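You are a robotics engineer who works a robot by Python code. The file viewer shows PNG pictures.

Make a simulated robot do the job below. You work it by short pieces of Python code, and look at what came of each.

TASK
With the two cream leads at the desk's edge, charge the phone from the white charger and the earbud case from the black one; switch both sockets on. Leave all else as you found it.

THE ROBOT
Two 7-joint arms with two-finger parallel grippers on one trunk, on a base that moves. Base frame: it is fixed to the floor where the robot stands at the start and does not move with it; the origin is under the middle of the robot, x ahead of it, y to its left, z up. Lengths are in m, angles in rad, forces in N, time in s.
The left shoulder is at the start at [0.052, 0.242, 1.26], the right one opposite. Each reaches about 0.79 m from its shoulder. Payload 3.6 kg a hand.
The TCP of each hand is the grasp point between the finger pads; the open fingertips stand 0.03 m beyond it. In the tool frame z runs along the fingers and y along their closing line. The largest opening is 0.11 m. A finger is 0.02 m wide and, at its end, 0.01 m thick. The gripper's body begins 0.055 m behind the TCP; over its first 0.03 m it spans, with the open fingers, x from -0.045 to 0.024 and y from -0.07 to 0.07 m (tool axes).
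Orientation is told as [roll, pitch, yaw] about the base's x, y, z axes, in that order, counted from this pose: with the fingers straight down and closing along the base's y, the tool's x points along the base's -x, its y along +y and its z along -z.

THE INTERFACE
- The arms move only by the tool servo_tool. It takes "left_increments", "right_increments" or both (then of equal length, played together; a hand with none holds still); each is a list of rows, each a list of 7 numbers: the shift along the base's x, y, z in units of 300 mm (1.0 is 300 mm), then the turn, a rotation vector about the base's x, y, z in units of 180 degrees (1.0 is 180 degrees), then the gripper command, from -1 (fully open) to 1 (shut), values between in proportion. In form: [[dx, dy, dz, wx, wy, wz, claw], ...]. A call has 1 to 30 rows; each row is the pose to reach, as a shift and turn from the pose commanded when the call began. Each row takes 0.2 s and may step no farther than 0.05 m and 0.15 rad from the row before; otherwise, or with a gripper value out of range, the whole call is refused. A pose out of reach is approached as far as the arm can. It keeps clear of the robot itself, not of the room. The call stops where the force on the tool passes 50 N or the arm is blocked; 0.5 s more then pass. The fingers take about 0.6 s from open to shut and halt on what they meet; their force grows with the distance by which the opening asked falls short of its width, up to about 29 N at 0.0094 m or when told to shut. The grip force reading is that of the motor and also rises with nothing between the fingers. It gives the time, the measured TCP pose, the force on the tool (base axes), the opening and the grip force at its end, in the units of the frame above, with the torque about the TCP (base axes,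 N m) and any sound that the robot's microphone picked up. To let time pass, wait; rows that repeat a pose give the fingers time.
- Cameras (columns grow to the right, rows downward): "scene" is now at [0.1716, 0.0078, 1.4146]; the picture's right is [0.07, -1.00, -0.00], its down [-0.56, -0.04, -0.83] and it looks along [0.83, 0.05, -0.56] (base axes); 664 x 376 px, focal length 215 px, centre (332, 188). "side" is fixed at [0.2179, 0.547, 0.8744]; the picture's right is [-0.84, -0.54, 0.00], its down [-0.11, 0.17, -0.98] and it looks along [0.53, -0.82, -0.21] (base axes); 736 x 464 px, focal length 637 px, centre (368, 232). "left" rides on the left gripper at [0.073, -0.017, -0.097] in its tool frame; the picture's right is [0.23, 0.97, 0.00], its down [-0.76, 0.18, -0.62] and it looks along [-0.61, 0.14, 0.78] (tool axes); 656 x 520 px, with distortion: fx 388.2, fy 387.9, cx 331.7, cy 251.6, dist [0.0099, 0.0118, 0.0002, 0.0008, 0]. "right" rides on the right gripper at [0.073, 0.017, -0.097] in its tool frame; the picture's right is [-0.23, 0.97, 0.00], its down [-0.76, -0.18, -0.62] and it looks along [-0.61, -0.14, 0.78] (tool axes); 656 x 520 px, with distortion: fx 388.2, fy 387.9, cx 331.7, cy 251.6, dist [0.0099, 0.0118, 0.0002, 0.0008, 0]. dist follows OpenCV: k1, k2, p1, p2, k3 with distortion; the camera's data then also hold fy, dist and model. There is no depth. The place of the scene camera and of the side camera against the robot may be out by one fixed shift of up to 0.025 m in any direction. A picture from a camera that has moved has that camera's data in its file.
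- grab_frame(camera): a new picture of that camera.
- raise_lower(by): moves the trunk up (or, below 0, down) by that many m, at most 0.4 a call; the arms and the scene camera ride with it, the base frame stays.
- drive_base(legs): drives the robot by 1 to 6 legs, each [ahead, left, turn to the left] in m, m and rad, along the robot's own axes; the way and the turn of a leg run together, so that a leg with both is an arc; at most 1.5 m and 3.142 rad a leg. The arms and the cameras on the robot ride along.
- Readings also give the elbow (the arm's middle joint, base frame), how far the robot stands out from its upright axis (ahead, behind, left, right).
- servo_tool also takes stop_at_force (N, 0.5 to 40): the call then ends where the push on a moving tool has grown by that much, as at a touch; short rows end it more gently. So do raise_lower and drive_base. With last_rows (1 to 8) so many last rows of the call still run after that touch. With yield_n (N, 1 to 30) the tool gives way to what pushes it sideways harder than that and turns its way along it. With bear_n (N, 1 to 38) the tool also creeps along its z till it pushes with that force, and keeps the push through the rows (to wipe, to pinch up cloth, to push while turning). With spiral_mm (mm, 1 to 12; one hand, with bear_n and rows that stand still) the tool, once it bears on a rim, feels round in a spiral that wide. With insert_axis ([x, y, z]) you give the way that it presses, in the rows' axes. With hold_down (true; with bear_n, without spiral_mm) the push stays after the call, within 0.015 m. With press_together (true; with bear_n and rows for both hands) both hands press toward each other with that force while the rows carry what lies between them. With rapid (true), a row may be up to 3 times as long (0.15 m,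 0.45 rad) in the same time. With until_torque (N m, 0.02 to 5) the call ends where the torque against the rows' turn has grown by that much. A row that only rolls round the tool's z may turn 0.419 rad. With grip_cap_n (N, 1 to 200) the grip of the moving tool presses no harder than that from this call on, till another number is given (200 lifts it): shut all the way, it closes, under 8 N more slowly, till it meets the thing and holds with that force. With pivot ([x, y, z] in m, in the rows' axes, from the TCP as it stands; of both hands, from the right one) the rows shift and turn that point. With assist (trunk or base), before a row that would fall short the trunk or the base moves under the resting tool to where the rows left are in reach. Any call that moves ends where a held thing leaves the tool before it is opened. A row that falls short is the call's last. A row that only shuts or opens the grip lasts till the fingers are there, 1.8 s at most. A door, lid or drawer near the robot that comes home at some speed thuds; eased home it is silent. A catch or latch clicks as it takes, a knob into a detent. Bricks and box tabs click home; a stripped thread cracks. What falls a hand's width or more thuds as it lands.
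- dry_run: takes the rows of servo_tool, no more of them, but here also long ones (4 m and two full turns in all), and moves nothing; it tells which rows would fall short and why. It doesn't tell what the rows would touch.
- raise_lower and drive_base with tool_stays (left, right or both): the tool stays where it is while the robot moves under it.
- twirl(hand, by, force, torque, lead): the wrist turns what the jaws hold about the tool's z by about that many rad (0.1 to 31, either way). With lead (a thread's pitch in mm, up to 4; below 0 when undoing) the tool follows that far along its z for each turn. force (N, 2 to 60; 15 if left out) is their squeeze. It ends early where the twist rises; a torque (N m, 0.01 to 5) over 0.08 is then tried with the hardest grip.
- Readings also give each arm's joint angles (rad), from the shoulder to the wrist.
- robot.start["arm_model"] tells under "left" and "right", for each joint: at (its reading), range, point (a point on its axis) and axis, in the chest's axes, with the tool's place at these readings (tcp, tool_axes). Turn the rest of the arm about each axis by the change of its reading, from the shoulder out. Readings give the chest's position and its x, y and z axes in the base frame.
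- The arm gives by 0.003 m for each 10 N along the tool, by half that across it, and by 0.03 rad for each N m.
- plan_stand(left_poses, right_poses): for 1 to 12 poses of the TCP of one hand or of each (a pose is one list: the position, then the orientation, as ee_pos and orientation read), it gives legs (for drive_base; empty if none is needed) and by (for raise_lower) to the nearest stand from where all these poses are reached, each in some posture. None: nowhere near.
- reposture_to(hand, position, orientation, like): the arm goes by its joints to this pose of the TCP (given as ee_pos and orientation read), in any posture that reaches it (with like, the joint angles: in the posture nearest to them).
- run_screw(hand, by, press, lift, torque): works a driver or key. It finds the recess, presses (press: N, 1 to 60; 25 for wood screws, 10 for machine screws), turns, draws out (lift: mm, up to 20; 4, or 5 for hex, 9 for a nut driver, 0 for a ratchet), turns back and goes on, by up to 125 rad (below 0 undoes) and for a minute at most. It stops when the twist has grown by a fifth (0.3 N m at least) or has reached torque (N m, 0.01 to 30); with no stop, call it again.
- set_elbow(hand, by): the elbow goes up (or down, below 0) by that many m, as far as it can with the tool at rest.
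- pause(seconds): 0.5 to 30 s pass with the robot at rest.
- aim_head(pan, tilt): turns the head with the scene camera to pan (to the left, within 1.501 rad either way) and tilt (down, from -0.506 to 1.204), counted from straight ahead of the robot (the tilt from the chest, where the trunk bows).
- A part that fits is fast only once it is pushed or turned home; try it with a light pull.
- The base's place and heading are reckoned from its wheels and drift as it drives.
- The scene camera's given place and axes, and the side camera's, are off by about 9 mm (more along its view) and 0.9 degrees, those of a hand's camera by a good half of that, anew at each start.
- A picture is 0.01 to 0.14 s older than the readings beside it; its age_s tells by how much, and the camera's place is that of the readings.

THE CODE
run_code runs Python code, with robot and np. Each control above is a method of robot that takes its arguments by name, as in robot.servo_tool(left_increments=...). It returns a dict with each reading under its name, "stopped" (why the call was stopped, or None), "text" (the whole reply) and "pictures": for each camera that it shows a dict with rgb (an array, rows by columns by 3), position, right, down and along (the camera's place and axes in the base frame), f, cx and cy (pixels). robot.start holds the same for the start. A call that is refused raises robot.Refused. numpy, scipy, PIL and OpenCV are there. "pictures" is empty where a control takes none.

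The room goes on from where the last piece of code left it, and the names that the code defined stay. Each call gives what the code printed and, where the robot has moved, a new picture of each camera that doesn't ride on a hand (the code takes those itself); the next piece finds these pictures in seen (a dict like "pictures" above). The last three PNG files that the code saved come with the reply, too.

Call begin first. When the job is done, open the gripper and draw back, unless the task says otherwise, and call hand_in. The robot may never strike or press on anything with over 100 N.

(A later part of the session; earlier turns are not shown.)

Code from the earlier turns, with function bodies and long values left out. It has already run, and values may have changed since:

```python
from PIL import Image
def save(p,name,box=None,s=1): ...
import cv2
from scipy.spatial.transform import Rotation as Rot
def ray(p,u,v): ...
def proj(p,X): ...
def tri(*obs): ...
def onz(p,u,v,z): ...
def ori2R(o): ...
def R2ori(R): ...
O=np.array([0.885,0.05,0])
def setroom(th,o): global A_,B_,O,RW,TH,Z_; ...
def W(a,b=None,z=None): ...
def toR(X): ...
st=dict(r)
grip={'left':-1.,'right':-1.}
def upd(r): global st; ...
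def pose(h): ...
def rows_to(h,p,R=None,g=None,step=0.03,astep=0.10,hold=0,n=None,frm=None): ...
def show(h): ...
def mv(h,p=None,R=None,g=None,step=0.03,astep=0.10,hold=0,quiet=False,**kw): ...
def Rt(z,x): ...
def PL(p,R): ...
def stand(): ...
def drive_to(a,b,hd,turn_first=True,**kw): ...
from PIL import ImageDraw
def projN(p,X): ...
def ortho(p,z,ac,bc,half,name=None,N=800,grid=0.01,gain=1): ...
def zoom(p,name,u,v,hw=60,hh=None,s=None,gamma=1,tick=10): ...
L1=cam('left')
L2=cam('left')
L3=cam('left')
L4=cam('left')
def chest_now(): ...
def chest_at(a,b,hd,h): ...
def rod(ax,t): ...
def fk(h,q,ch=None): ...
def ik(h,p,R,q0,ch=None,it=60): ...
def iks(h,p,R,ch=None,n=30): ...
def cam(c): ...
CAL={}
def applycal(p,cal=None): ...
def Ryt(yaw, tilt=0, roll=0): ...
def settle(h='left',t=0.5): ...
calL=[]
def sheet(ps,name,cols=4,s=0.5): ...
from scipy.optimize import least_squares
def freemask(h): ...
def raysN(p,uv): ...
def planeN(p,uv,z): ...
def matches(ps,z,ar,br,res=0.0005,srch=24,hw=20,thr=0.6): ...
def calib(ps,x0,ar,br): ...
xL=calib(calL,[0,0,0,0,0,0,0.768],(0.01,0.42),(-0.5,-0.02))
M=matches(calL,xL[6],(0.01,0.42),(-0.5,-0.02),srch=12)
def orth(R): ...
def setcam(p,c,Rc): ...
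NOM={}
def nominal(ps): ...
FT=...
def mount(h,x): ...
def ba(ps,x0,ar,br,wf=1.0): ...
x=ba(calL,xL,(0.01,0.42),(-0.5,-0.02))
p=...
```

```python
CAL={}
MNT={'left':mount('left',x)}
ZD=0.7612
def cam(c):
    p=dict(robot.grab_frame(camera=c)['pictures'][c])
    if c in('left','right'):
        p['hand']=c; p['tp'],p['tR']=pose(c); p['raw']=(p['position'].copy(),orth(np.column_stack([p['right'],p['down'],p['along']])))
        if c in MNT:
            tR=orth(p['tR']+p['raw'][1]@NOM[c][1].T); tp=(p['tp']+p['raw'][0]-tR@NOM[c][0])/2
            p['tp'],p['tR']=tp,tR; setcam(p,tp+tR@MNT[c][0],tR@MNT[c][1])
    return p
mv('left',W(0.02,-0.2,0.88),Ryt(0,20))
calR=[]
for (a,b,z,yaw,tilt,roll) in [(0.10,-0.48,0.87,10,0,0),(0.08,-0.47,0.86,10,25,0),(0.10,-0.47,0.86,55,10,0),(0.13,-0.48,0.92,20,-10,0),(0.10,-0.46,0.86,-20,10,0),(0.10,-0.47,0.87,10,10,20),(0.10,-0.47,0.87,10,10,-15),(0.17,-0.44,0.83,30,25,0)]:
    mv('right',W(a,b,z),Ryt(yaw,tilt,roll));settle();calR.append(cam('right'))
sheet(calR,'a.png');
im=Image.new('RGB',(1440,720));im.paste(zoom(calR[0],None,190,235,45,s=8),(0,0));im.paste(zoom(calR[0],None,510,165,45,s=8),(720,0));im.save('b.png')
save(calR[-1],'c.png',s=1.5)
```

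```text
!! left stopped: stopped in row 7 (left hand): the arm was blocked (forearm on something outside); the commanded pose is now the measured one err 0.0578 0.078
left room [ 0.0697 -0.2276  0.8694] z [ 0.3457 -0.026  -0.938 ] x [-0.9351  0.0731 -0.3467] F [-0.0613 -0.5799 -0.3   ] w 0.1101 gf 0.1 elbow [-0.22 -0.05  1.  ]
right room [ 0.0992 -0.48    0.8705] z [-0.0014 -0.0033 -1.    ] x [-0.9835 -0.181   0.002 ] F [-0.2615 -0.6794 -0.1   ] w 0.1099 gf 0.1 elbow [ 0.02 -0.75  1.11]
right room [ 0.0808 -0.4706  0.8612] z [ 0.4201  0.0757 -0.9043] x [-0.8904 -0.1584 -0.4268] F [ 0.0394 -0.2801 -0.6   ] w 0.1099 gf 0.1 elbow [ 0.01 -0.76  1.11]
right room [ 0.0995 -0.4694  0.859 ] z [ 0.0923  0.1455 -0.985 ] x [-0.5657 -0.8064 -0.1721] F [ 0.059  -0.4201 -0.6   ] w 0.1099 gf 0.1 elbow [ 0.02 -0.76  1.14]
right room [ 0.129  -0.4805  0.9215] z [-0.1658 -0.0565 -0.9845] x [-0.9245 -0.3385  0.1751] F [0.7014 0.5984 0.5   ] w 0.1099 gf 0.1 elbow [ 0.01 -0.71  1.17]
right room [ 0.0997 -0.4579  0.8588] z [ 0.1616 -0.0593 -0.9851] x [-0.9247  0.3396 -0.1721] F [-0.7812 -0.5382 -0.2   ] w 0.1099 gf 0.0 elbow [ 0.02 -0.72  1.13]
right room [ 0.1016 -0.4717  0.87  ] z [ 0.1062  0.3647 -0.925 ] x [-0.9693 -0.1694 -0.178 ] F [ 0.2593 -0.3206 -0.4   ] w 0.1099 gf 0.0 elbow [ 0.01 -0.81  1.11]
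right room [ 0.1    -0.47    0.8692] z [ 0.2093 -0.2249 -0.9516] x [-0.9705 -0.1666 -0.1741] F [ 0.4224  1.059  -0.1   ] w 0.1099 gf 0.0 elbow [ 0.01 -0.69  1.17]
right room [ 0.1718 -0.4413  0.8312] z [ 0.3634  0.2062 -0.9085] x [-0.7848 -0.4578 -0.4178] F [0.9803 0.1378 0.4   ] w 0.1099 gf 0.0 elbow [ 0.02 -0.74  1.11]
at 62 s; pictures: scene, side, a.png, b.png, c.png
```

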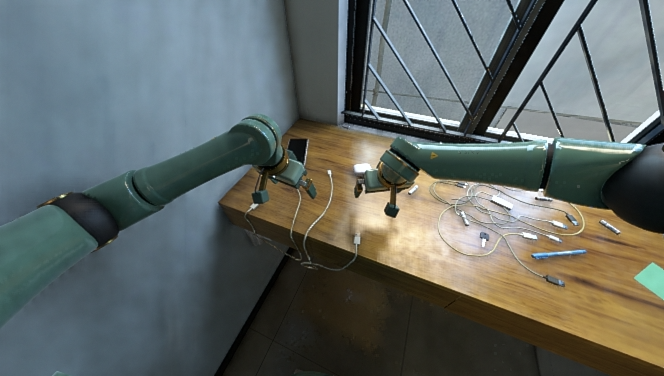

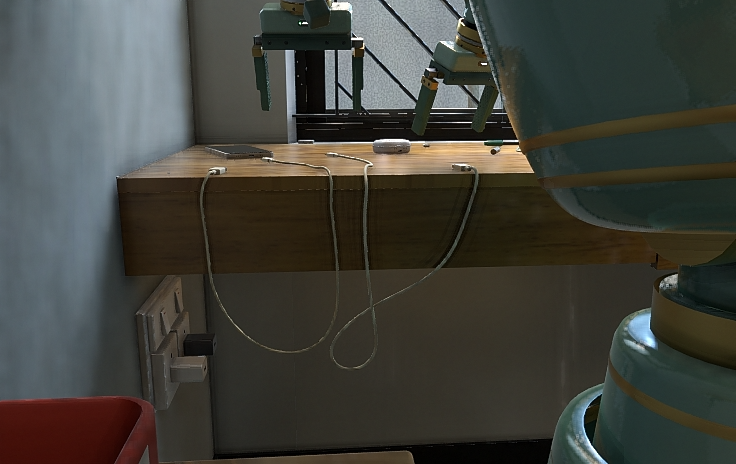

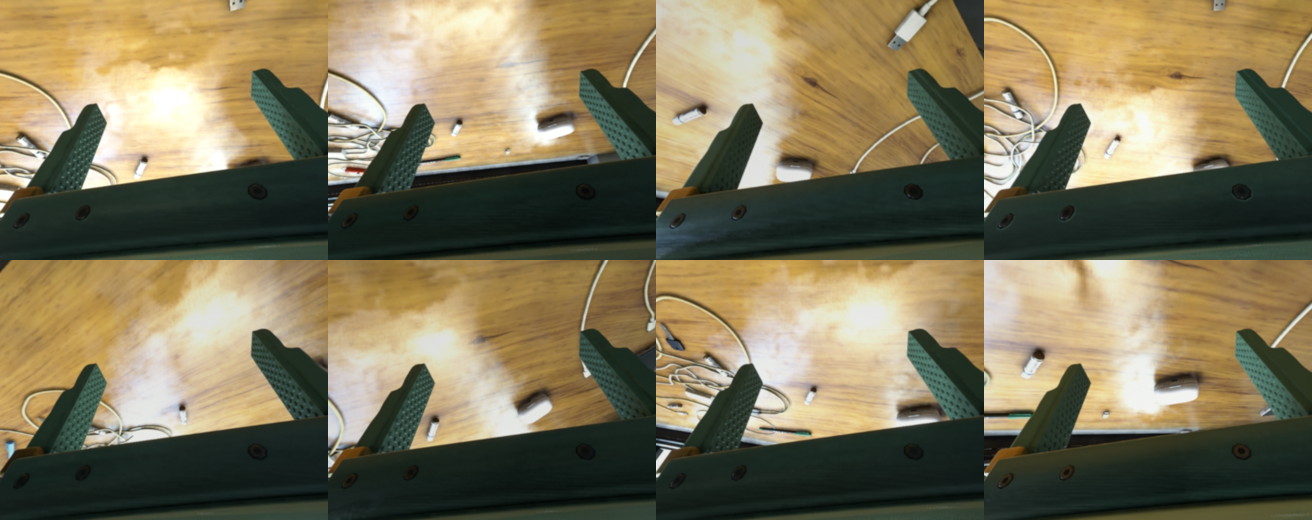

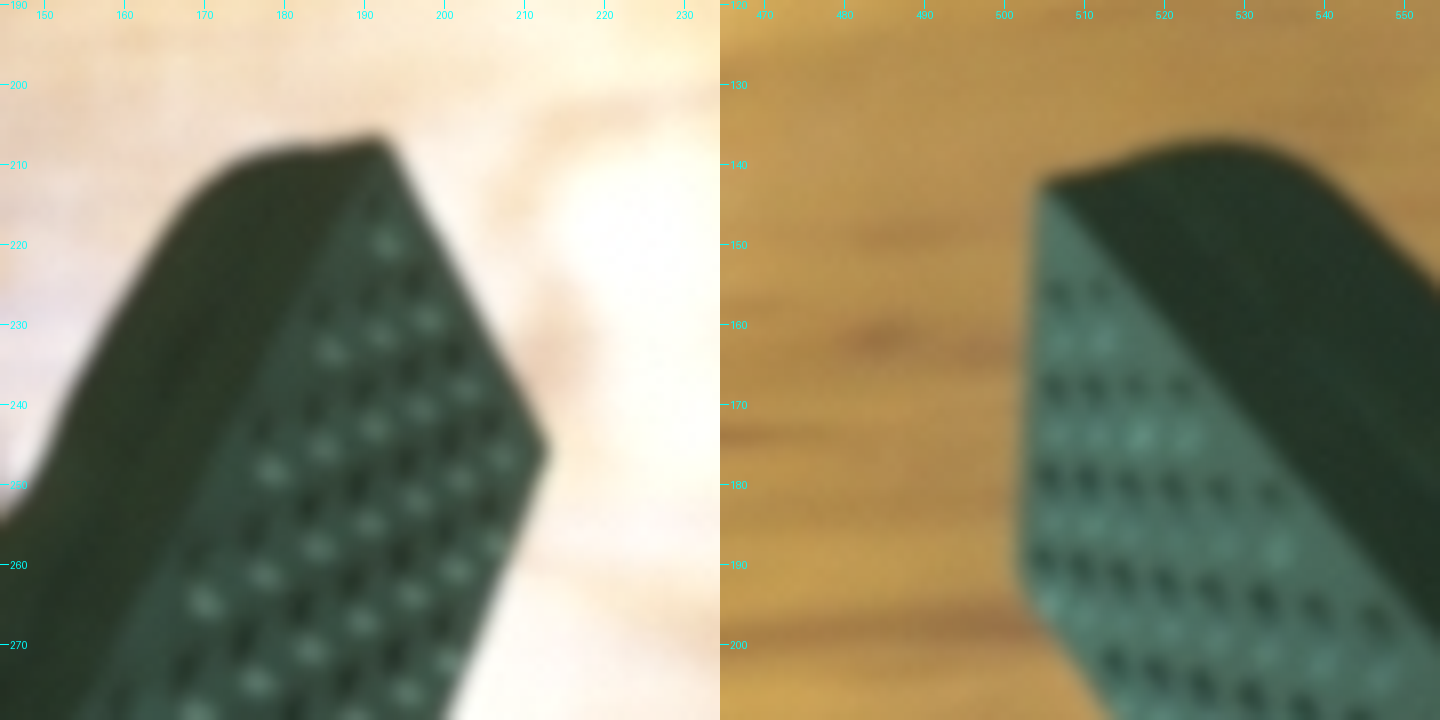

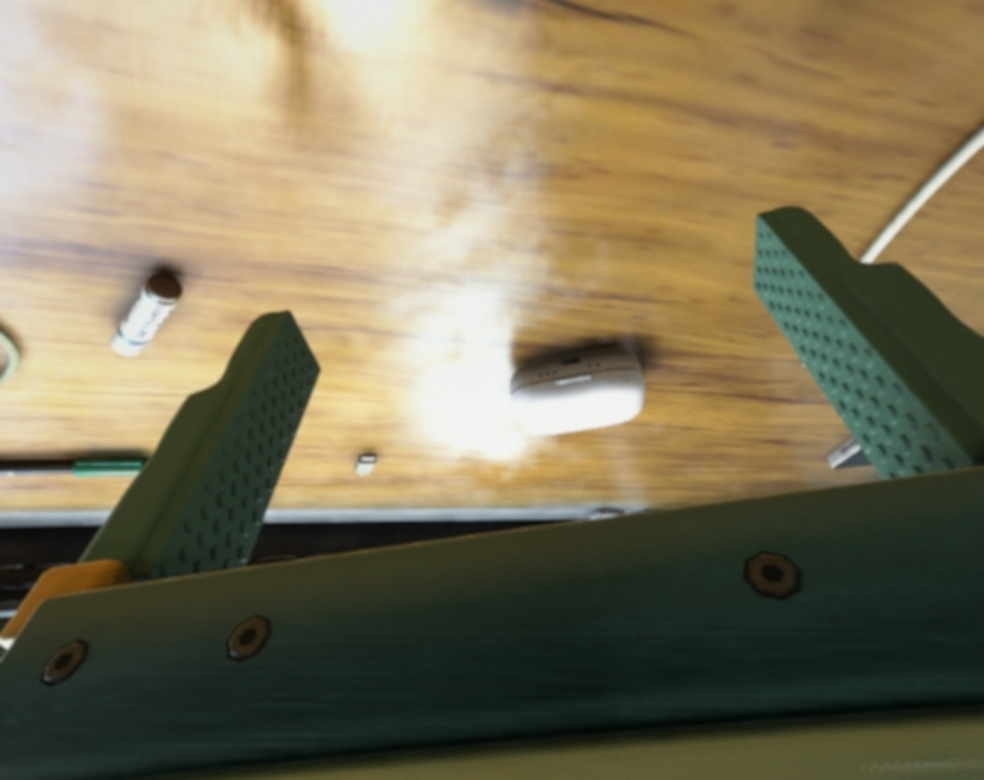

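```python
r=mv('left',W(0.10,-0.25,0.87),Ryt(0,20),step=0.015)
NOM['right']=nominal(calR)
FT['right']=[((0.01,-0.05495,0.03),(192.5,205.8)),((-0.01,-0.05495,0.03),(213.3,246.0)),((0.01,0.05495,0.03),(504.2,141.8)),((-0.01,0.05495,0.03),(501.3,193.0))]
def f0(x):
    q=setcam(dict(calR[0]),*mount('right',x));return np.r_[np.concatenate([proj(q,X)-uv for X,uv in FT['right']]),x[:3]/0.005,x[3:]/0.005]
x0=least_squares(f0,np.zeros(6),x_scale=0.001).x;print(x0*1000)
xR=ba(calR,np.r_[x0,ZD],(0.01,0.42),(-0.7,-0.25))
MNT['right']=mount('right',xR)
print(toR(st['left_elbow']))
```

```text
left room [ 0.0988 -0.2485  0.8701] z [ 0.3401 -0.0003 -0.9404] x [-0.9404  0.0009 -0.3401] F [-0.3588  0.5208  0.4   ] w 0.1101 gf 0.0 elbow [-0.2  -0.08  1.  ]
[-4.7678 -2.964   4.4505 -1.0308  0.4818 -4.7715]
359 0.15 [ -5.42  -3.07   4.41  -2.     4.39  -3.94 758.95] [-0.4 -0.6  1.   1.2 -0.3 -0.8 -0.2  0.3]
354 0.17 [ -5.33  -2.99   4.42  -1.41   3.82  -4.08 759.12] [-0.4 -0.6  1.   1.2 -0.3 -0.8 -0.2  0.3]
[[-0.3 -0.7 -0.3 -0.2 -0.  -1.3]
 [-0.   0.1 -0.5  1.5 -0.1  1.5]
 [ 0.4 -0.8  0.2 -0.4  0.6 -0.1]
 [ 1.1  0.2 -0.2 -0.1  0.1  0.6]
 [-0.4 -0.7  0.6  0.6 -0.3  1.1]
 [-0.9  0.2  0.1  0.1  0.2 -1.9]
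 [ 0.1  0.6  0.3 -1.1 -0.5 -0.4]
 [ 0.   1.  -0.2 -0.1 -0.4  0.1]]
[-0.1971 -0.0799  0.9998]
at 63 s; pictures: scene, side
```

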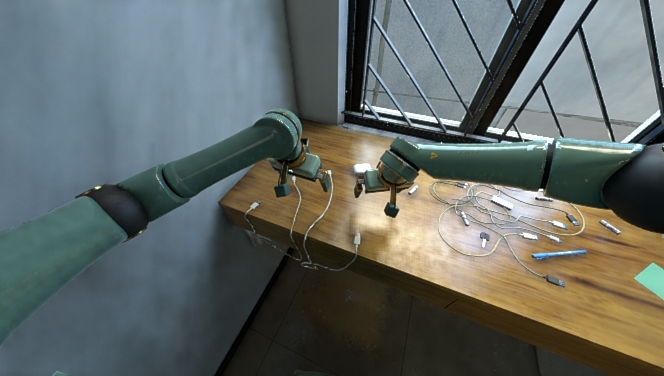

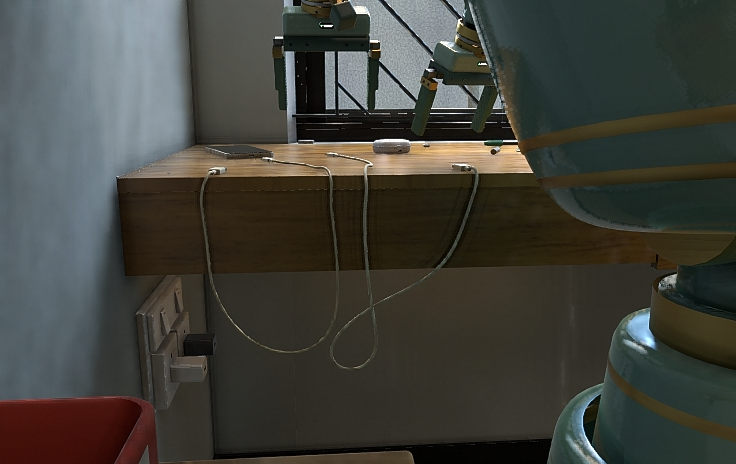

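```python
ZD=0.760
r=upd(robot.set_elbow(hand='left',by=-0.06));print(r['stopped']);show('left');print(r['left_joint angles'])
d=robot.dry_run(left_increments=rows_to('left',W(-0.1,-0.27,0.85),Ryt(0,40),n=3));print(d)
print(robot.start['text'][-1500:])
```

```text
None
left room [ 0.0987 -0.2483  0.8699] z [ 0.341  -0.0047 -0.94  ] x [-0.9401  0.0019 -0.341 ] F [-0.4815 -0.6389  0.2   ] w 0.1101 gf 0.0 elbow [-0.21 -0.12  0.95]
[0.85, 0.4, -0.646, 1.728, 1.302, -2.114, 1.218]
{'stopped': None, 'text': 'left hand would fall short: row 3 (row 3: joint 4 at its end (1 is at the shoulder); short by 0.016 m and 0.035 rad; the last pose is in reach with the trunk moved by 0.05 m; with assist the robot looks for a place from which the rows are in reach)', 'left hand would fall short': 'row 3 (row 3: joint 4 at its end (1 is at the shoulder); short by 0.016 m and 0.035 rad; the last pose is in reach with the trunk moved by 0.05 m; with assist the robot looks for a place from which the rows are in reach)', 'pictures': {}}
clock: 0.0
left_ee_pos: [0.5612, 0.1495, 0.7835]
left_orientation: [-0.002, 0.001, -0.001]
left_wrist_force: [0.2, 0.4, 0.2]
left_wrist_torque: [0.01, -0.03, 0.0]
left_width: 0.1101
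left_finger_force: 0.0
left_joint angles: [1.005, 0.089, -1.047, 0.59, 1.283, -1.492, 0.876]
left_elbow: [0.3074, 0.2445, 1.0824]
right_ee_pos: [0.4206, -0.22, 0.7053]
right_orientation: [0.001, 0.0, 0.0]
right_wrist_force: [0.5, 0.3, 0.4]
right_wrist_torque: [-0.01, 0.03, 0.0]
right_width: 0.1099
right_finger_force: 0.0
right_joint angles: [0.958, 0.562, -1.707, 1.267, -2.372, 1.105, -2.525]
right_elbow: [0.2622, -0.3837, 1.0767]
trunk travel left (down, up): [-0.375, 0.388]
robot x, y, heading: [-0.0007, 0.0035, -0.001]
stands out: [0.62, 0.296, 0.32, 0.454]
chest position: [0.0327, 0.0005, 1.2616]
chest axes: [[0.996, 0.0, -0.0892], [0.0, 1.0, 0.0001], [0.0892, -0.0001, 0.996]]
head pan, tilt: [0.066, 0.593]
at 64 s; pictures: scene, side
```

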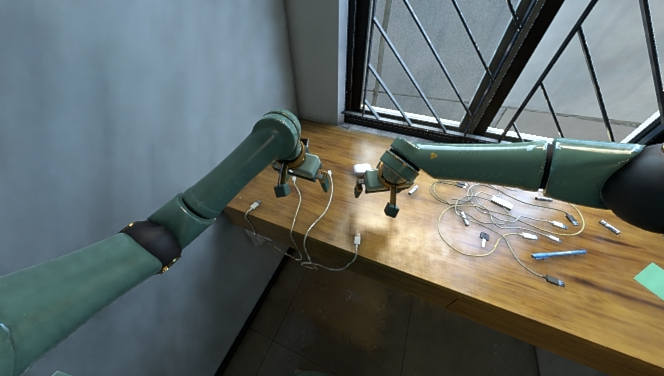

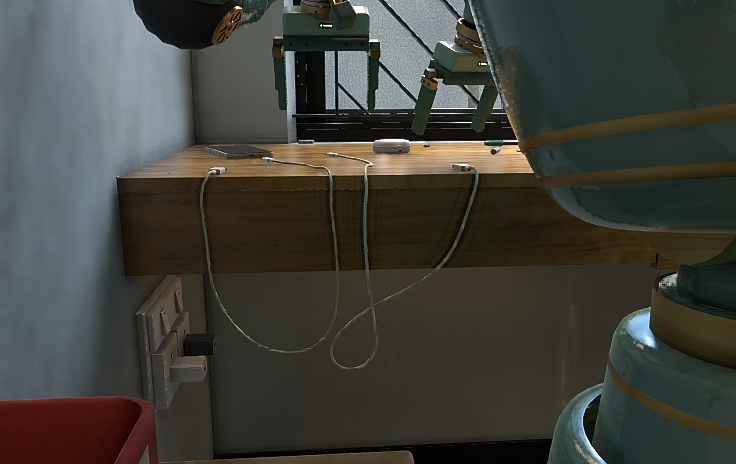

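```python
def recal(p,c):
    p=dict(p);p['hand']=c
    Rc=orth(np.column_stack([p['right'],p['down'],p['along']]));tR=Rc@NOM[c][1].T;tp=p['position']-tR@NOM[c][0]
    p['tp'],p['tR']=tp,tR;return setcam(p,tp+tR@MNT[c][0],tR@MNT[c][1])
L1c,L2c,L3c,L4c=[recal(p,'left') for p in (L1,L2,L3,L4)]
for uv in [(623,5),(760,83),(880,147),(983,202),(983,297),(880,390),(770,490),(722,533)]:
    print(uv,toR(onz(L1c,uv[0]/1.5,uv[1]/1.5,ZD)))
ortho(L1c,ZD+0.005,0.17,-0.2,0.22,'a.png',N=1000,grid=0.02)
ortho(L2c,ZD+0.008,0.27,-0.16,0.15,'b.png',N=1000,grid=0.02)
ortho(calR[2],ZD+0.005,0.1,-0.38,0.15,'c.png',N=800,grid=0.02)
```

```text
(623, 5) [ 0.0008 -0.2457  0.76  ]
(760, 83) [ 0.0016 -0.1747  0.76  ]
(880, 147) [ 0.0013 -0.1048  0.76  ]
(983, 202) [ 0.0014 -0.0376  0.76  ]
(983, 297) [0.0398 0.0103 0.76  ]
(880, 390) [0.113  0.0113 0.76  ]
(770, 490) [0.2169 0.0123 0.76  ]
(722, 533) [0.2731 0.012  0.76  ]
at 64 s; pictures: a.png, b.png, c.png
```

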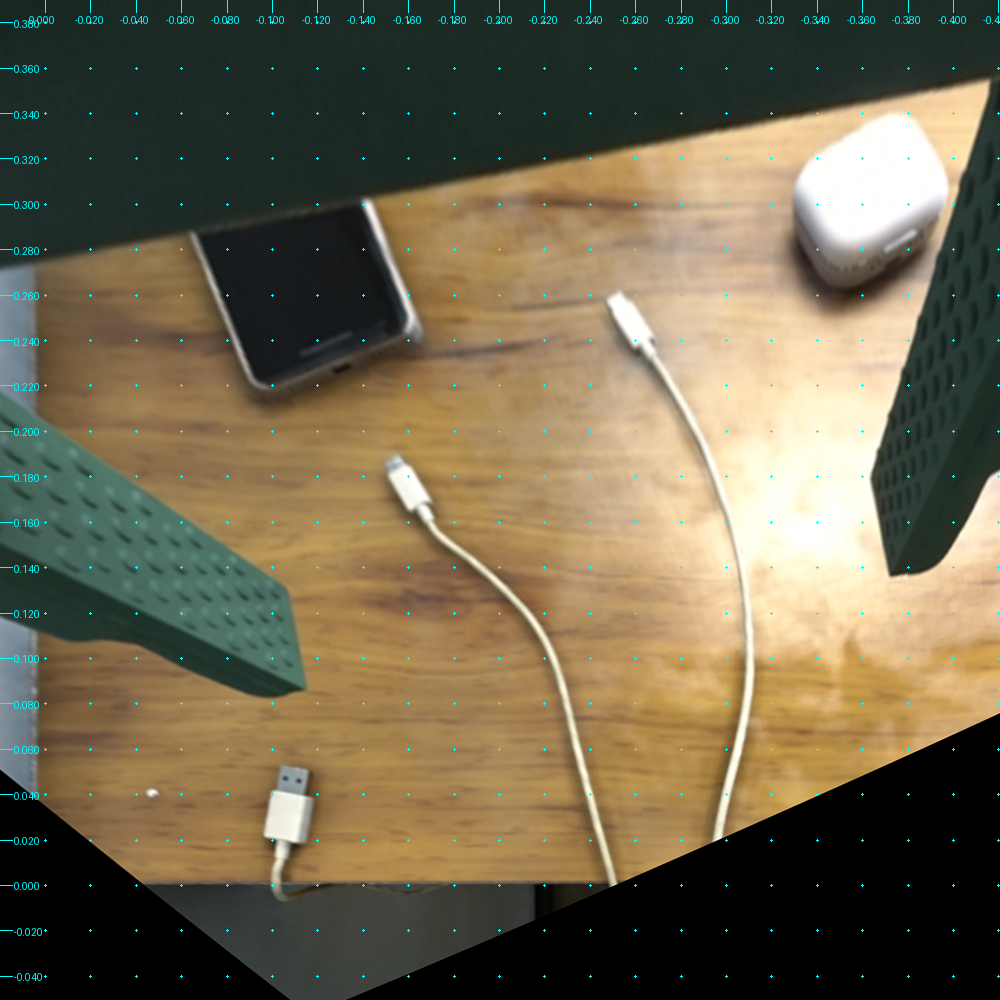

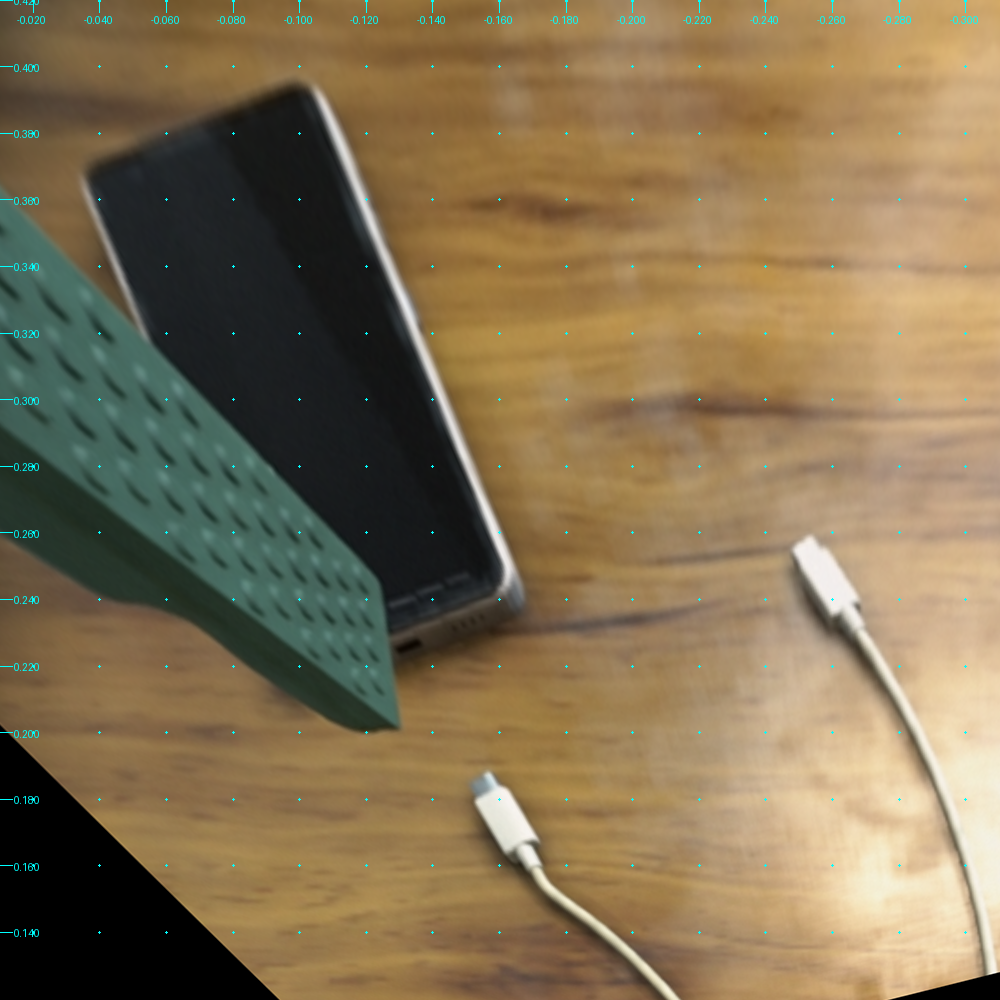

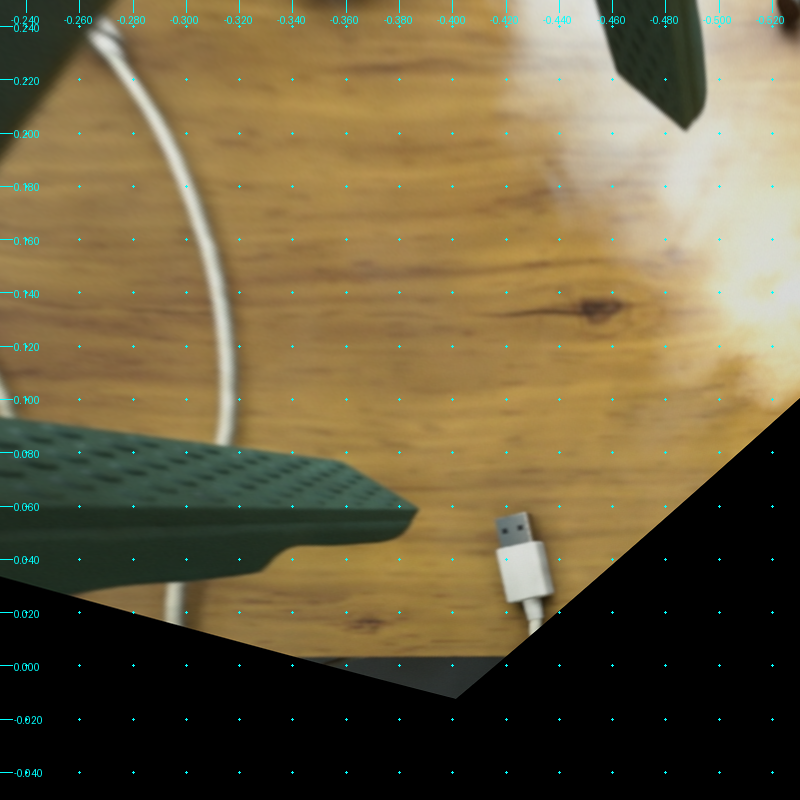

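```python
class Halt(Exception): pass
cmd={h:pose(h) for h in('left','right')};ncmd={'left':1,'right':1}
def resync(hs=('left','right')):
    for h in hs: cmd[h]=pose(h);ncmd[h]=1
STD=('clock','left_','right_','left joints','right joints','trunk travel','robot x','stands out','chest ','head pan')
def extra(r):
    e=[l for l in r['text'].split('\n') if not l.startswith(STD)]
    if e: print('  >>',' | '.join(e))
def servo(h,rows,**kw):
    r=upd(robot.servo_tool(**{h+'_increments':rows},**kw));extra(r)
    q=np.array(rows[-1]);p,R=cmd[h];cmd[h]=(p+q[:3]*0.3,Rot.from_rotvec(q[3:6]*np.pi).as_matrix()@R);grip[h]=q[6]
    if r['stopped'] or any(k in kw for k in('bear_n','yield_n','pivot')): resync([h])
    return r
def fuse(h):
    p,R=cmd[h];pm,Rm=pose(h)
    if np.linalg.norm(pm-p)>0.004: resync([h]);return
    ncmd[h]=min(ncmd[h]+1,5);k=1/ncmd[h];cmd[h]=(p+k*(pm-p),orth(R+k*(Rm-R)))
def mv(h,p=None,R=None,g=None,step=0.025,astep=0.09,hold=0,quiet=False,seg=None,ok=False,nofuse=False,**kw):
    if p is None: p=cmd[h][0]
    if R is None: R=cmd[h][1]
    if g is not None: grip[h]=g
    for it in range(40):
        rows=rows_to(h,p,R,None,step,astep,0,frm=cmd[h])
        n=seg or 26
        if h=='left' and seg is None:
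            eb=toR(st['left_elbow'])[1]; n=1 if eb>-0.11 else 2 if eb>-0.15 else 4
        last=len(rows)<=n;rows=rows[:n]
        if last: rows=rows+[rows[-1]]*hold
        eb0=toR(st['left_elbow'])[1]
        r=servo(h,rows,**kw)
        if r['stopped']:
            show(h)
            if ok: return r
            raise Halt(r['stopped'])
        if np.linalg.norm(pose(h)[0]-cmd[h][0])>0.008 and not ok:
            show(h);resync([h]);raise Halt('fell short')
        eb=toR(st['left_elbow'])[1]
        if h=='left' and eb>-0.09 and eb>eb0+0.002: show(h);raise Halt('elbow near wall')
        if last: break
    if not nofuse: fuse(h)
    if not quiet: show(h)
    return r
def lift(by,**kw):
    r=upd(robot.raise_lower(by=by,**kw));extra(r);resync();show('left');show('right');print('chest',toR(r['chest position']),r['trunk travel left (down, up)']);return r
def go(a,b,hd,**kw):
    r=drive_to(a,b,hd,**kw);resync();show('left');show('right');return r
def elbow(h,by):
    r=upd(robot.set_elbow(hand=h,by=by));extra(r);show(h);return r
mv('right',W(0.15,-0.46,0.9),Ryt(20,20))
mv('right',W(0.06,-0.68,0.9),Ryt(10,10))
go(-0.56,-0.60,11)
```

```text
>> stops so far: 1
right room [ 0.1478 -0.4584  0.9002] z [ 0.326   0.1207 -0.9376] x [-0.883  -0.3154 -0.3476] F [-0.8391  0.3819 -0.5   ] w 0.1099 gf 0.0 elbow [ 0.02 -0.75  1.17]
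  >> stops so far: 1
right room [ 0.0601 -0.6783  0.9011] z [ 0.1711  0.0323 -0.9847] x [-0.9697 -0.1715 -0.1741] F [-0.1412 -0.5197  0.6   ] w 0.1099 gf 0.0 elbow [-0.06 -0.95  1.18]
None (array([-0.5592, -0.5971]), np.float64(10.773010498858326)) [0.592, 0.325, 0.422, 0.558]
left room [-0.0417 -0.3275  0.8692] z [ 0.342   0.     -0.9397] x [-0.9397 -0.     -0.342 ] F [ 0.6204  0.1586 -0.3   ] w 0.1101 gf 0.1 elbow [-0.35 -0.21  0.94]
right room [-0.0806 -0.7589  0.9007] z [ 0.1711  0.0323 -0.9847] x [-0.9697 -0.1715 -0.1741] F [0.3611 0.4792 0.2   ] w 0.1099 gf 0.1 elbow [-0.2  -1.03  1.18]
at 70 s; pictures: scene, side
```

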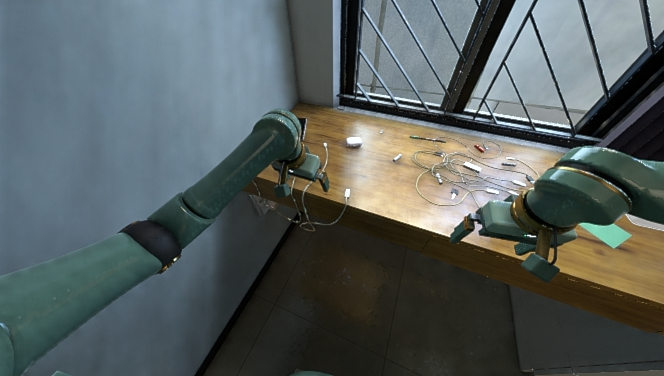

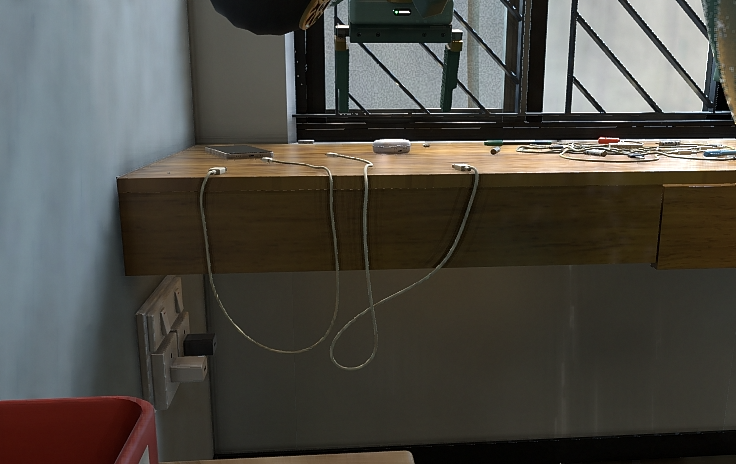

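```python
STD=STD+('stops so far',)
mv('right',W(-0.17,-0.85,0.86),Ryt(10,0))
mv('left',W(-0.12,-0.28,0.80),Ryt(25,25))
lift(-0.2)
```

```text
right room [-0.1708 -0.8503  0.8599] z [ 0.0053 -0.0011 -1.    ] x [-0.9842 -0.1771 -0.005 ] F [1.081  0.4375 0.2   ] w 0.1099 gf 0.0 elbow [-0.28 -1.09  1.16]
left room [-0.1211 -0.2795  0.801 ] z [ 0.3811  0.1798 -0.9069] x [-0.822  -0.383  -0.4214] F [-0.5613 -0.5787  0.3   ] w 0.1101 gf 0.0 elbow [-0.44 -0.18  0.91]
left room [-0.1206 -0.282   0.6013] z [ 0.3844  0.1791 -0.9056] x [-0.8209 -0.3825 -0.4241] F [ 0.1204  0.1597 -1.    ] w 0.1101 gf 0.1 elbow [-0.45 -0.26  0.65]
right room [-0.167  -0.8493  0.636 ] z [-0.113  -0.0254 -0.9933] x [-0.9776 -0.1759  0.1157] F [-0.1783  0.7604  0.1   ] w 0.1099 gf 0.1 elbow [-0.24 -1.1   0.93]
chest [-0.415  -0.5709  0.9616] [-0.075, 0.688]
at 76 s; pictures: scene, side
```

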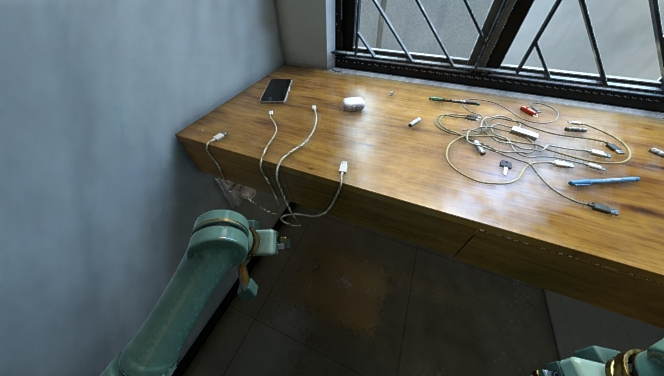

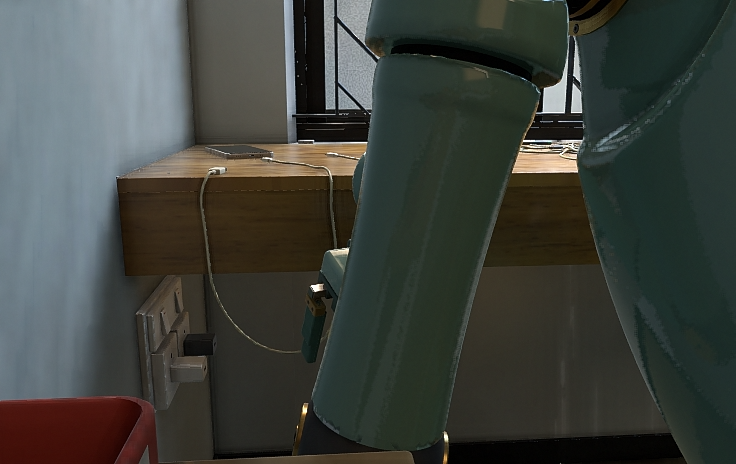

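```python
mv('left',W(-0.10,-0.21,0.52),Ryt(45,40));settle()
C1=cam('left');print(toR(C1['position']),st['left_joint angles'])
save(C1['rgb'][::-1,::-1],'a.png',s=1.5)
```

```text
left room [-0.0995 -0.2086  0.5189] z [ 0.4533  0.4534 -0.7674] x [-0.5434 -0.5419 -0.6412] F [0.1423 1.0197 0.4   ] w 0.1101 gf 0.0 elbow [-0.47 -0.23  0.66]
[-0.1619 -0.2948  0.5452] [0.311, 0.354, -0.335, 1.937, 0.169, -1.59, 1.527]
at 79 s; pictures: scene, side, a.png
```

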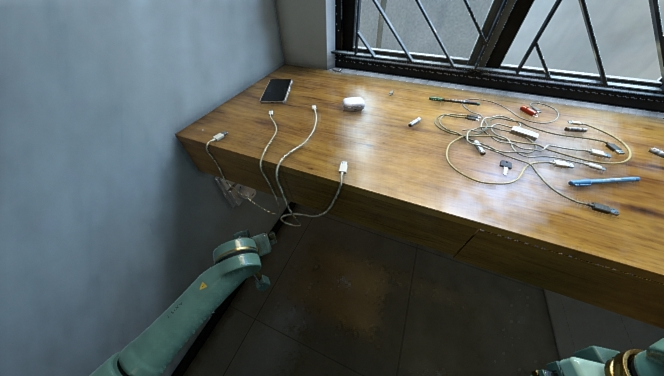

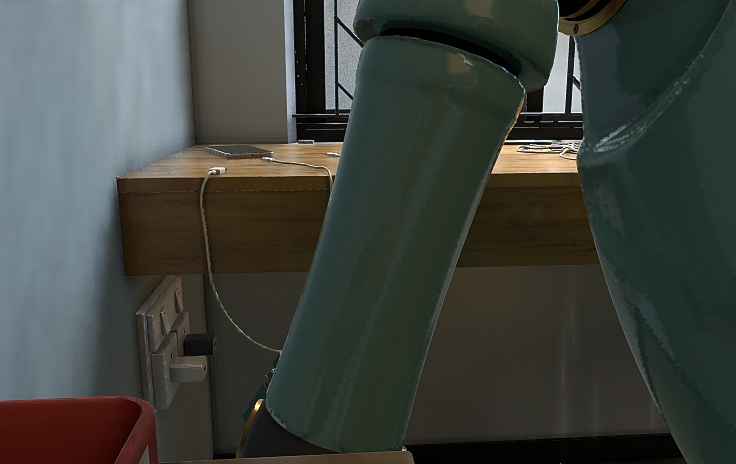

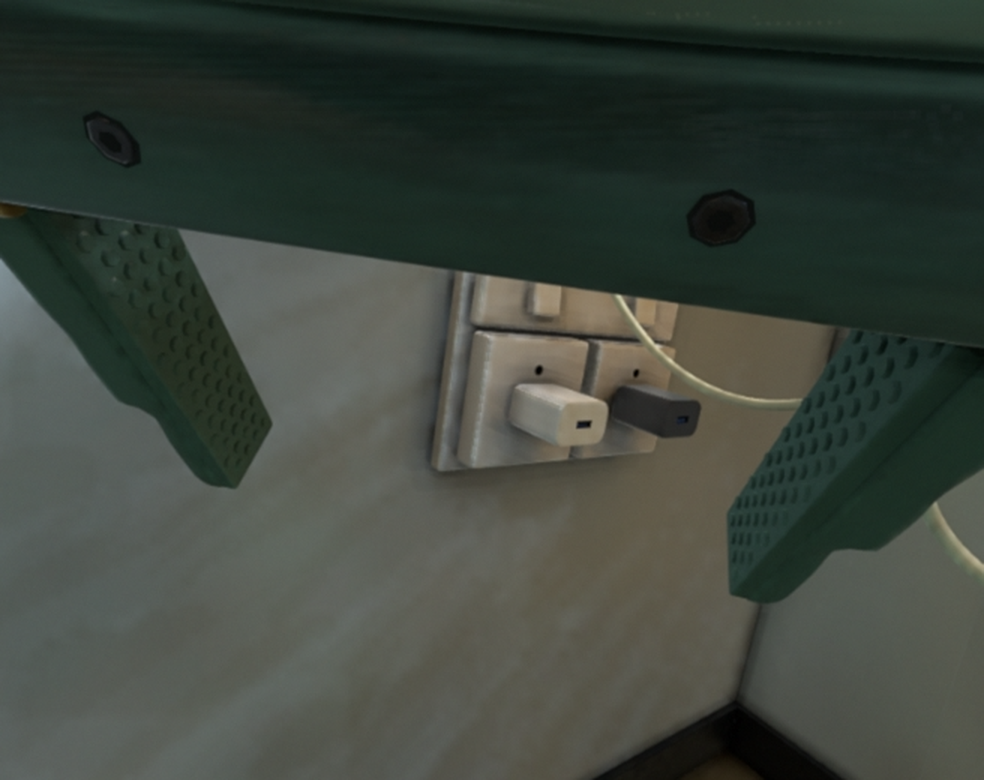

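```python
mv('left',W(-0.09,-0.19,0.45),Ryt(48,60));settle()
C2=cam('left')
mv('left',W(-0.01,-0.125,0.44),Ryt(52,60));settle()
C3=cam('left');print(toR(C3['position']),st['left_joint angles'])
def flip(p): return p['rgb'][::-1,::-1]
save(flip(C2),'a.png',s=1.5);save(flip(C3),'b.png',s=1.5)
```

```text
left room [-0.09   -0.1891  0.4491] z [ 0.5796  0.6413 -0.5028] x [-0.3341 -0.3757 -0.8644] F [-0.0799  0.0602 -0.8   ] w 0.1101 gf 0.0 elbow [-0.46 -0.24  0.65]
left room [-0.0108 -0.1256  0.4391] z [ 0.5336  0.6813 -0.501 ] x [-0.3071 -0.3959 -0.8654] F [-0.7604 -0.1783 -0.2   ] w 0.1101 gf 0.1 elbow [-0.37 -0.24  0.66]
[-0.0641 -0.2211  0.428 ] [0.637, 0.295, -0.489, 1.124, -0.504, -1.08, 1.943]
at 83 s; pictures: scene, side, a.png, b.png
```

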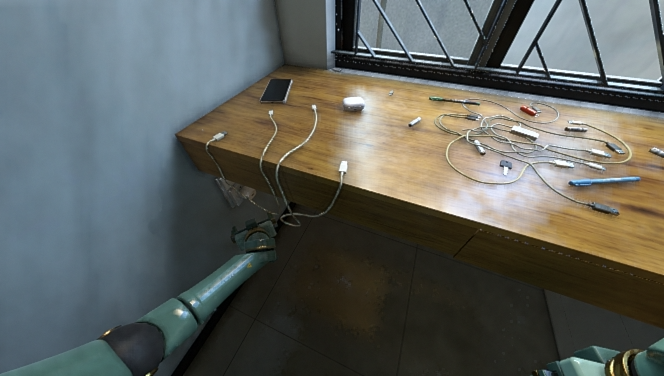

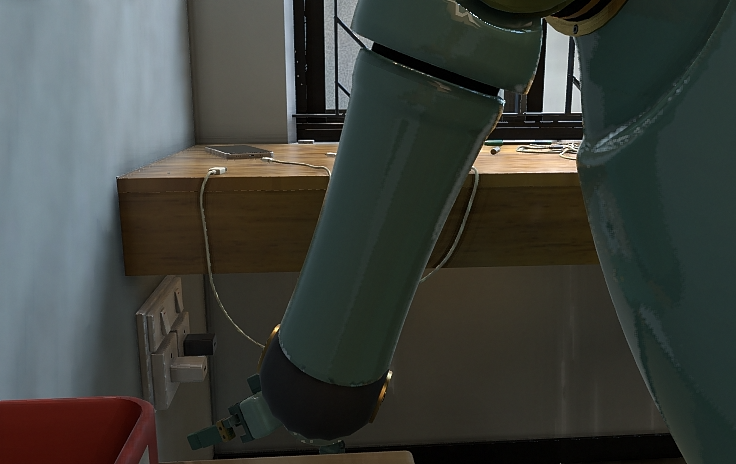

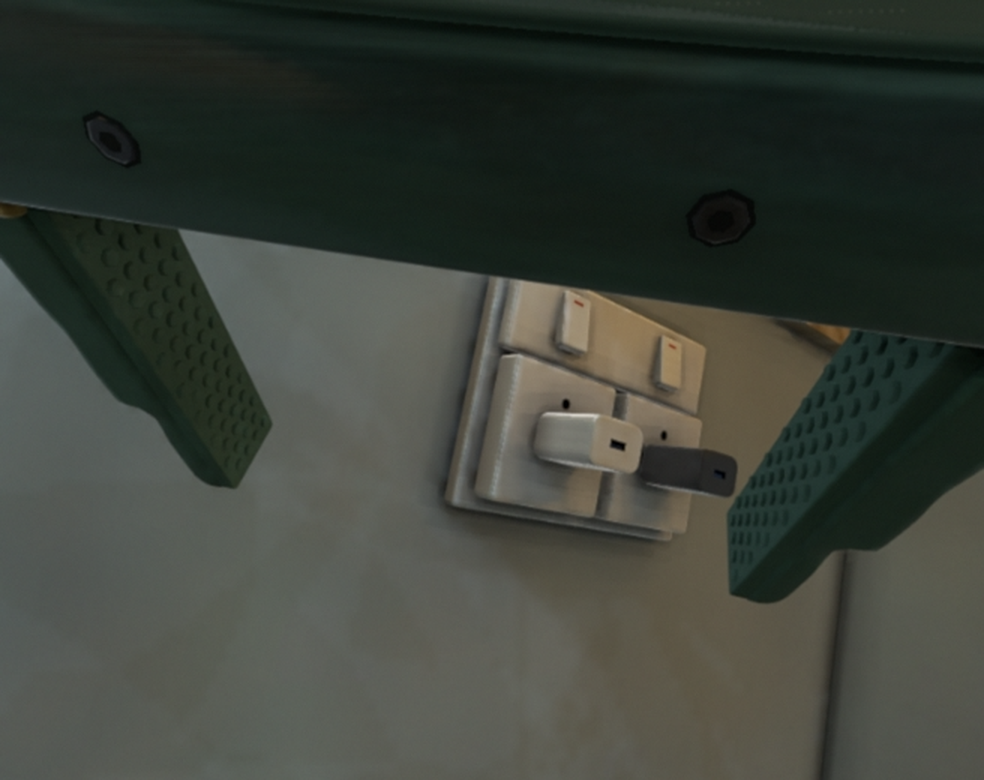

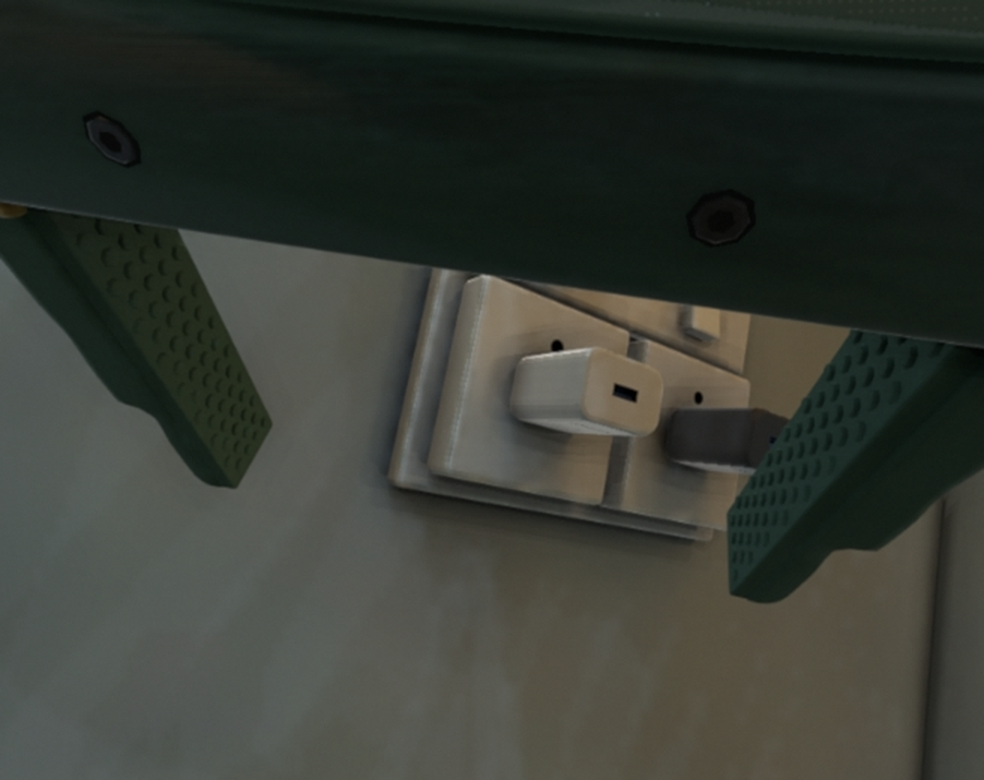

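```python
def un(u,v,s=1.5): return 655-((u+0.5)/s-0.5),519-((v+0.5)/s-0.5)
def camavg(c,n=6):
    ps=[cam(c) for i in range(n)];p=ps[0];p['rgb']=np.mean([q['rgb'] for q in ps],0).round().astype('u1');return p
def multi(ims,name,cols=2):
    w,h=ims[0].size;im=Image.new('RGB',(w*cols,h*(-(-len(ims)//cols))))
    for i,x in enumerate(ims): im.paste(x,((i%cols)*w,(i//cols)*h))
    im.save(name)
for n,o in dict(white=[(584,425),(618,444),(625,393)],black=[(682,420),(720,474)],earthW=[(539,370),(566,404),(557,346)],earthB=[(636,373),(663,435),(698,398)]).items():
    X,e=tri(*[(p,*un(*uv)) for p,uv in zip((C1,C2,C3),o)]);print(n,toR(X),e)
def wallview(p,b,ac,zc,half,N=500,gamma=0.6,grid=0.005):
    s=np.linspace(-half,half,N); zz,aa=np.meshgrid(zc-s,ac+s,indexing='ij')
    X=O+np.stack([aa,np.full_like(aa,b),zz],-1)@RW.T
    u,v=projN(p,X); im=cv2.remap(p['rgb'],u.astype('f4'),v.astype('f4'),cv2.INTER_CUBIC)
    im=Image.fromarray((255*(im/255.)**gamma).astype('u1')); d=ImageDraw.Draw(im)
    for k in range(int(np.ceil((zc-half)/grid)),int((zc+half)//grid)+1):
        y=(zc+half-k*grid)/2/half*(N-1); d.line([0,y,12,y],fill='cyan'); d.text((14,y-5),f'{k*grid:.3f}',fill='cyan')
    for j in range(int(np.ceil((ac-half)/grid)),int((ac+half)//grid)+1):
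        x=(j*grid-ac+half)/2/half*(N-1); d.line([x,0,x,12],fill='cyan'); d.text((x-16,14),f'{j*grid:.3f}',fill='cyan')
    return im
Pw=toR(tri((C1,*un(584,425)),(C2,*un(618,444)),(C3,*un(625,393)))[0])
multi([wallview(p,Pw[1],Pw[0]+d,Pw[2],0.02,N=400) for d in (0,0.086) for p in (C1,C2,C3)],'a.png',3)
```

```text
white [ 0.0815 -0.0675  0.4692] [0.0004, 0.0004, 0.0004]
black [ 0.1751 -0.0673  0.4693] [0.0001, 0.0001]
earthW [ 0.0822 -0.0208  0.4914] [0.0002, 0.0003, 0.0003]
earthB [ 0.1763 -0.02    0.4914] [0.0004, 0.0004, 0.0001]
at 83 s; pictures: a.png
```

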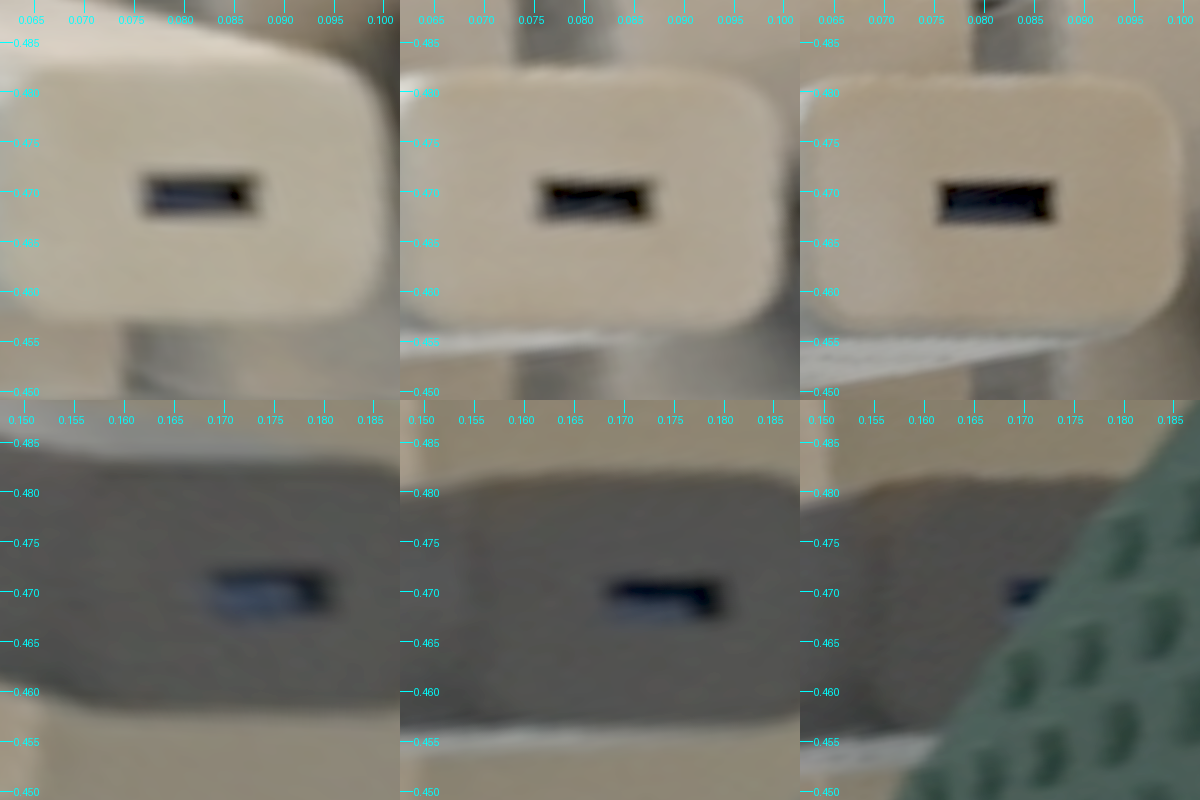

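```python
def Rside(yaw,pitch=0,sgn=1):
    y=np.radians(yaw);t=np.radians(pitch)
    return Rt([np.cos(y)*np.cos(t),np.sin(y)*np.cos(t),np.sin(t)],[sgn*np.sin(y),-sgn*np.cos(y),0])
def sim(h,way,q=None,ch=None,frm=None,verbose=True):
    q=np.array(st[h+'_joint angles']) if q is None else q
    p0,Ra=fk(h,q,ch)[:2];out=[]
    for p,R in way:
        w=Rot.from_matrix(R@Ra.T).as_rotvec();n=max(1,int(max(np.linalg.norm(p-p0)/0.03,np.linalg.norm(w)/0.12)));em=0
        for i in range(1,n+1):
            q,e=ik(h,p0+(p-p0)*i/n,Rot.from_rotvec(w*i/n).as_matrix()@Ra,q,ch,it=25);em=max(em,e)
        pts=fk(h,q,ch)[2];p0,Ra=p,R
        if verbose: print('err',round(em,4),'q',q.round(2),'sh',toR(pts[1]).round(2),'el',toR(pts[3]).round(2),'wr',toR(pts[5]).round(2))
    return q
sim('left',[(W(-0.08,-0.16,0.44),Ryt(45,65)),(W(-0.08,-0.16,0.45),Rside(35,-10)),(W(0.05,-0.13,0.47),Rside(35,-10)),(W(0.0815,-0.09,0.469),Rside(45,0)),(W(0.175,-0.09,0.469),Rside(45,0))]);
```

```text
err 0.0001 q [ 0.38  0.39 -0.54  1.39 -0.67 -1.11  2.07] sh [-0.44 -0.33  0.95] el [-0.45 -0.23  0.66] wr [-0.2  -0.28  0.52]
err 0.1286 q [ 0.41 -0.37  0.69  1.26 -0.8   0.45  1.78] sh [-0.44 -0.33  0.95] el [-0.41 -0.42  0.66] wr [-0.23 -0.27  0.48]
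err 0.0001 q [ 0.83 -0.26  0.87  0.84 -0.78  0.46  1.53] sh [-0.44 -0.33  0.95] el [-0.3  -0.36  0.68] wr [-0.1  -0.24  0.5 ]
err 0.0361 q [ 1.12  0.02  1.24  0.06 -0.8   1.1   0.88] sh [-0.44 -0.33  0.95] el [-0.25 -0.26  0.72] wr [-0.07 -0.23  0.49]
err 0.0982 q [ 1.27 -0.2   1.58  0.46 -1.04  0.82  1.  ] sh [-0.44 -0.33  0.95] el [-0.21 -0.32  0.75] wr [-0.01 -0.23  0.56]
at 83 s; pictures: none, as the robot has not moved
```

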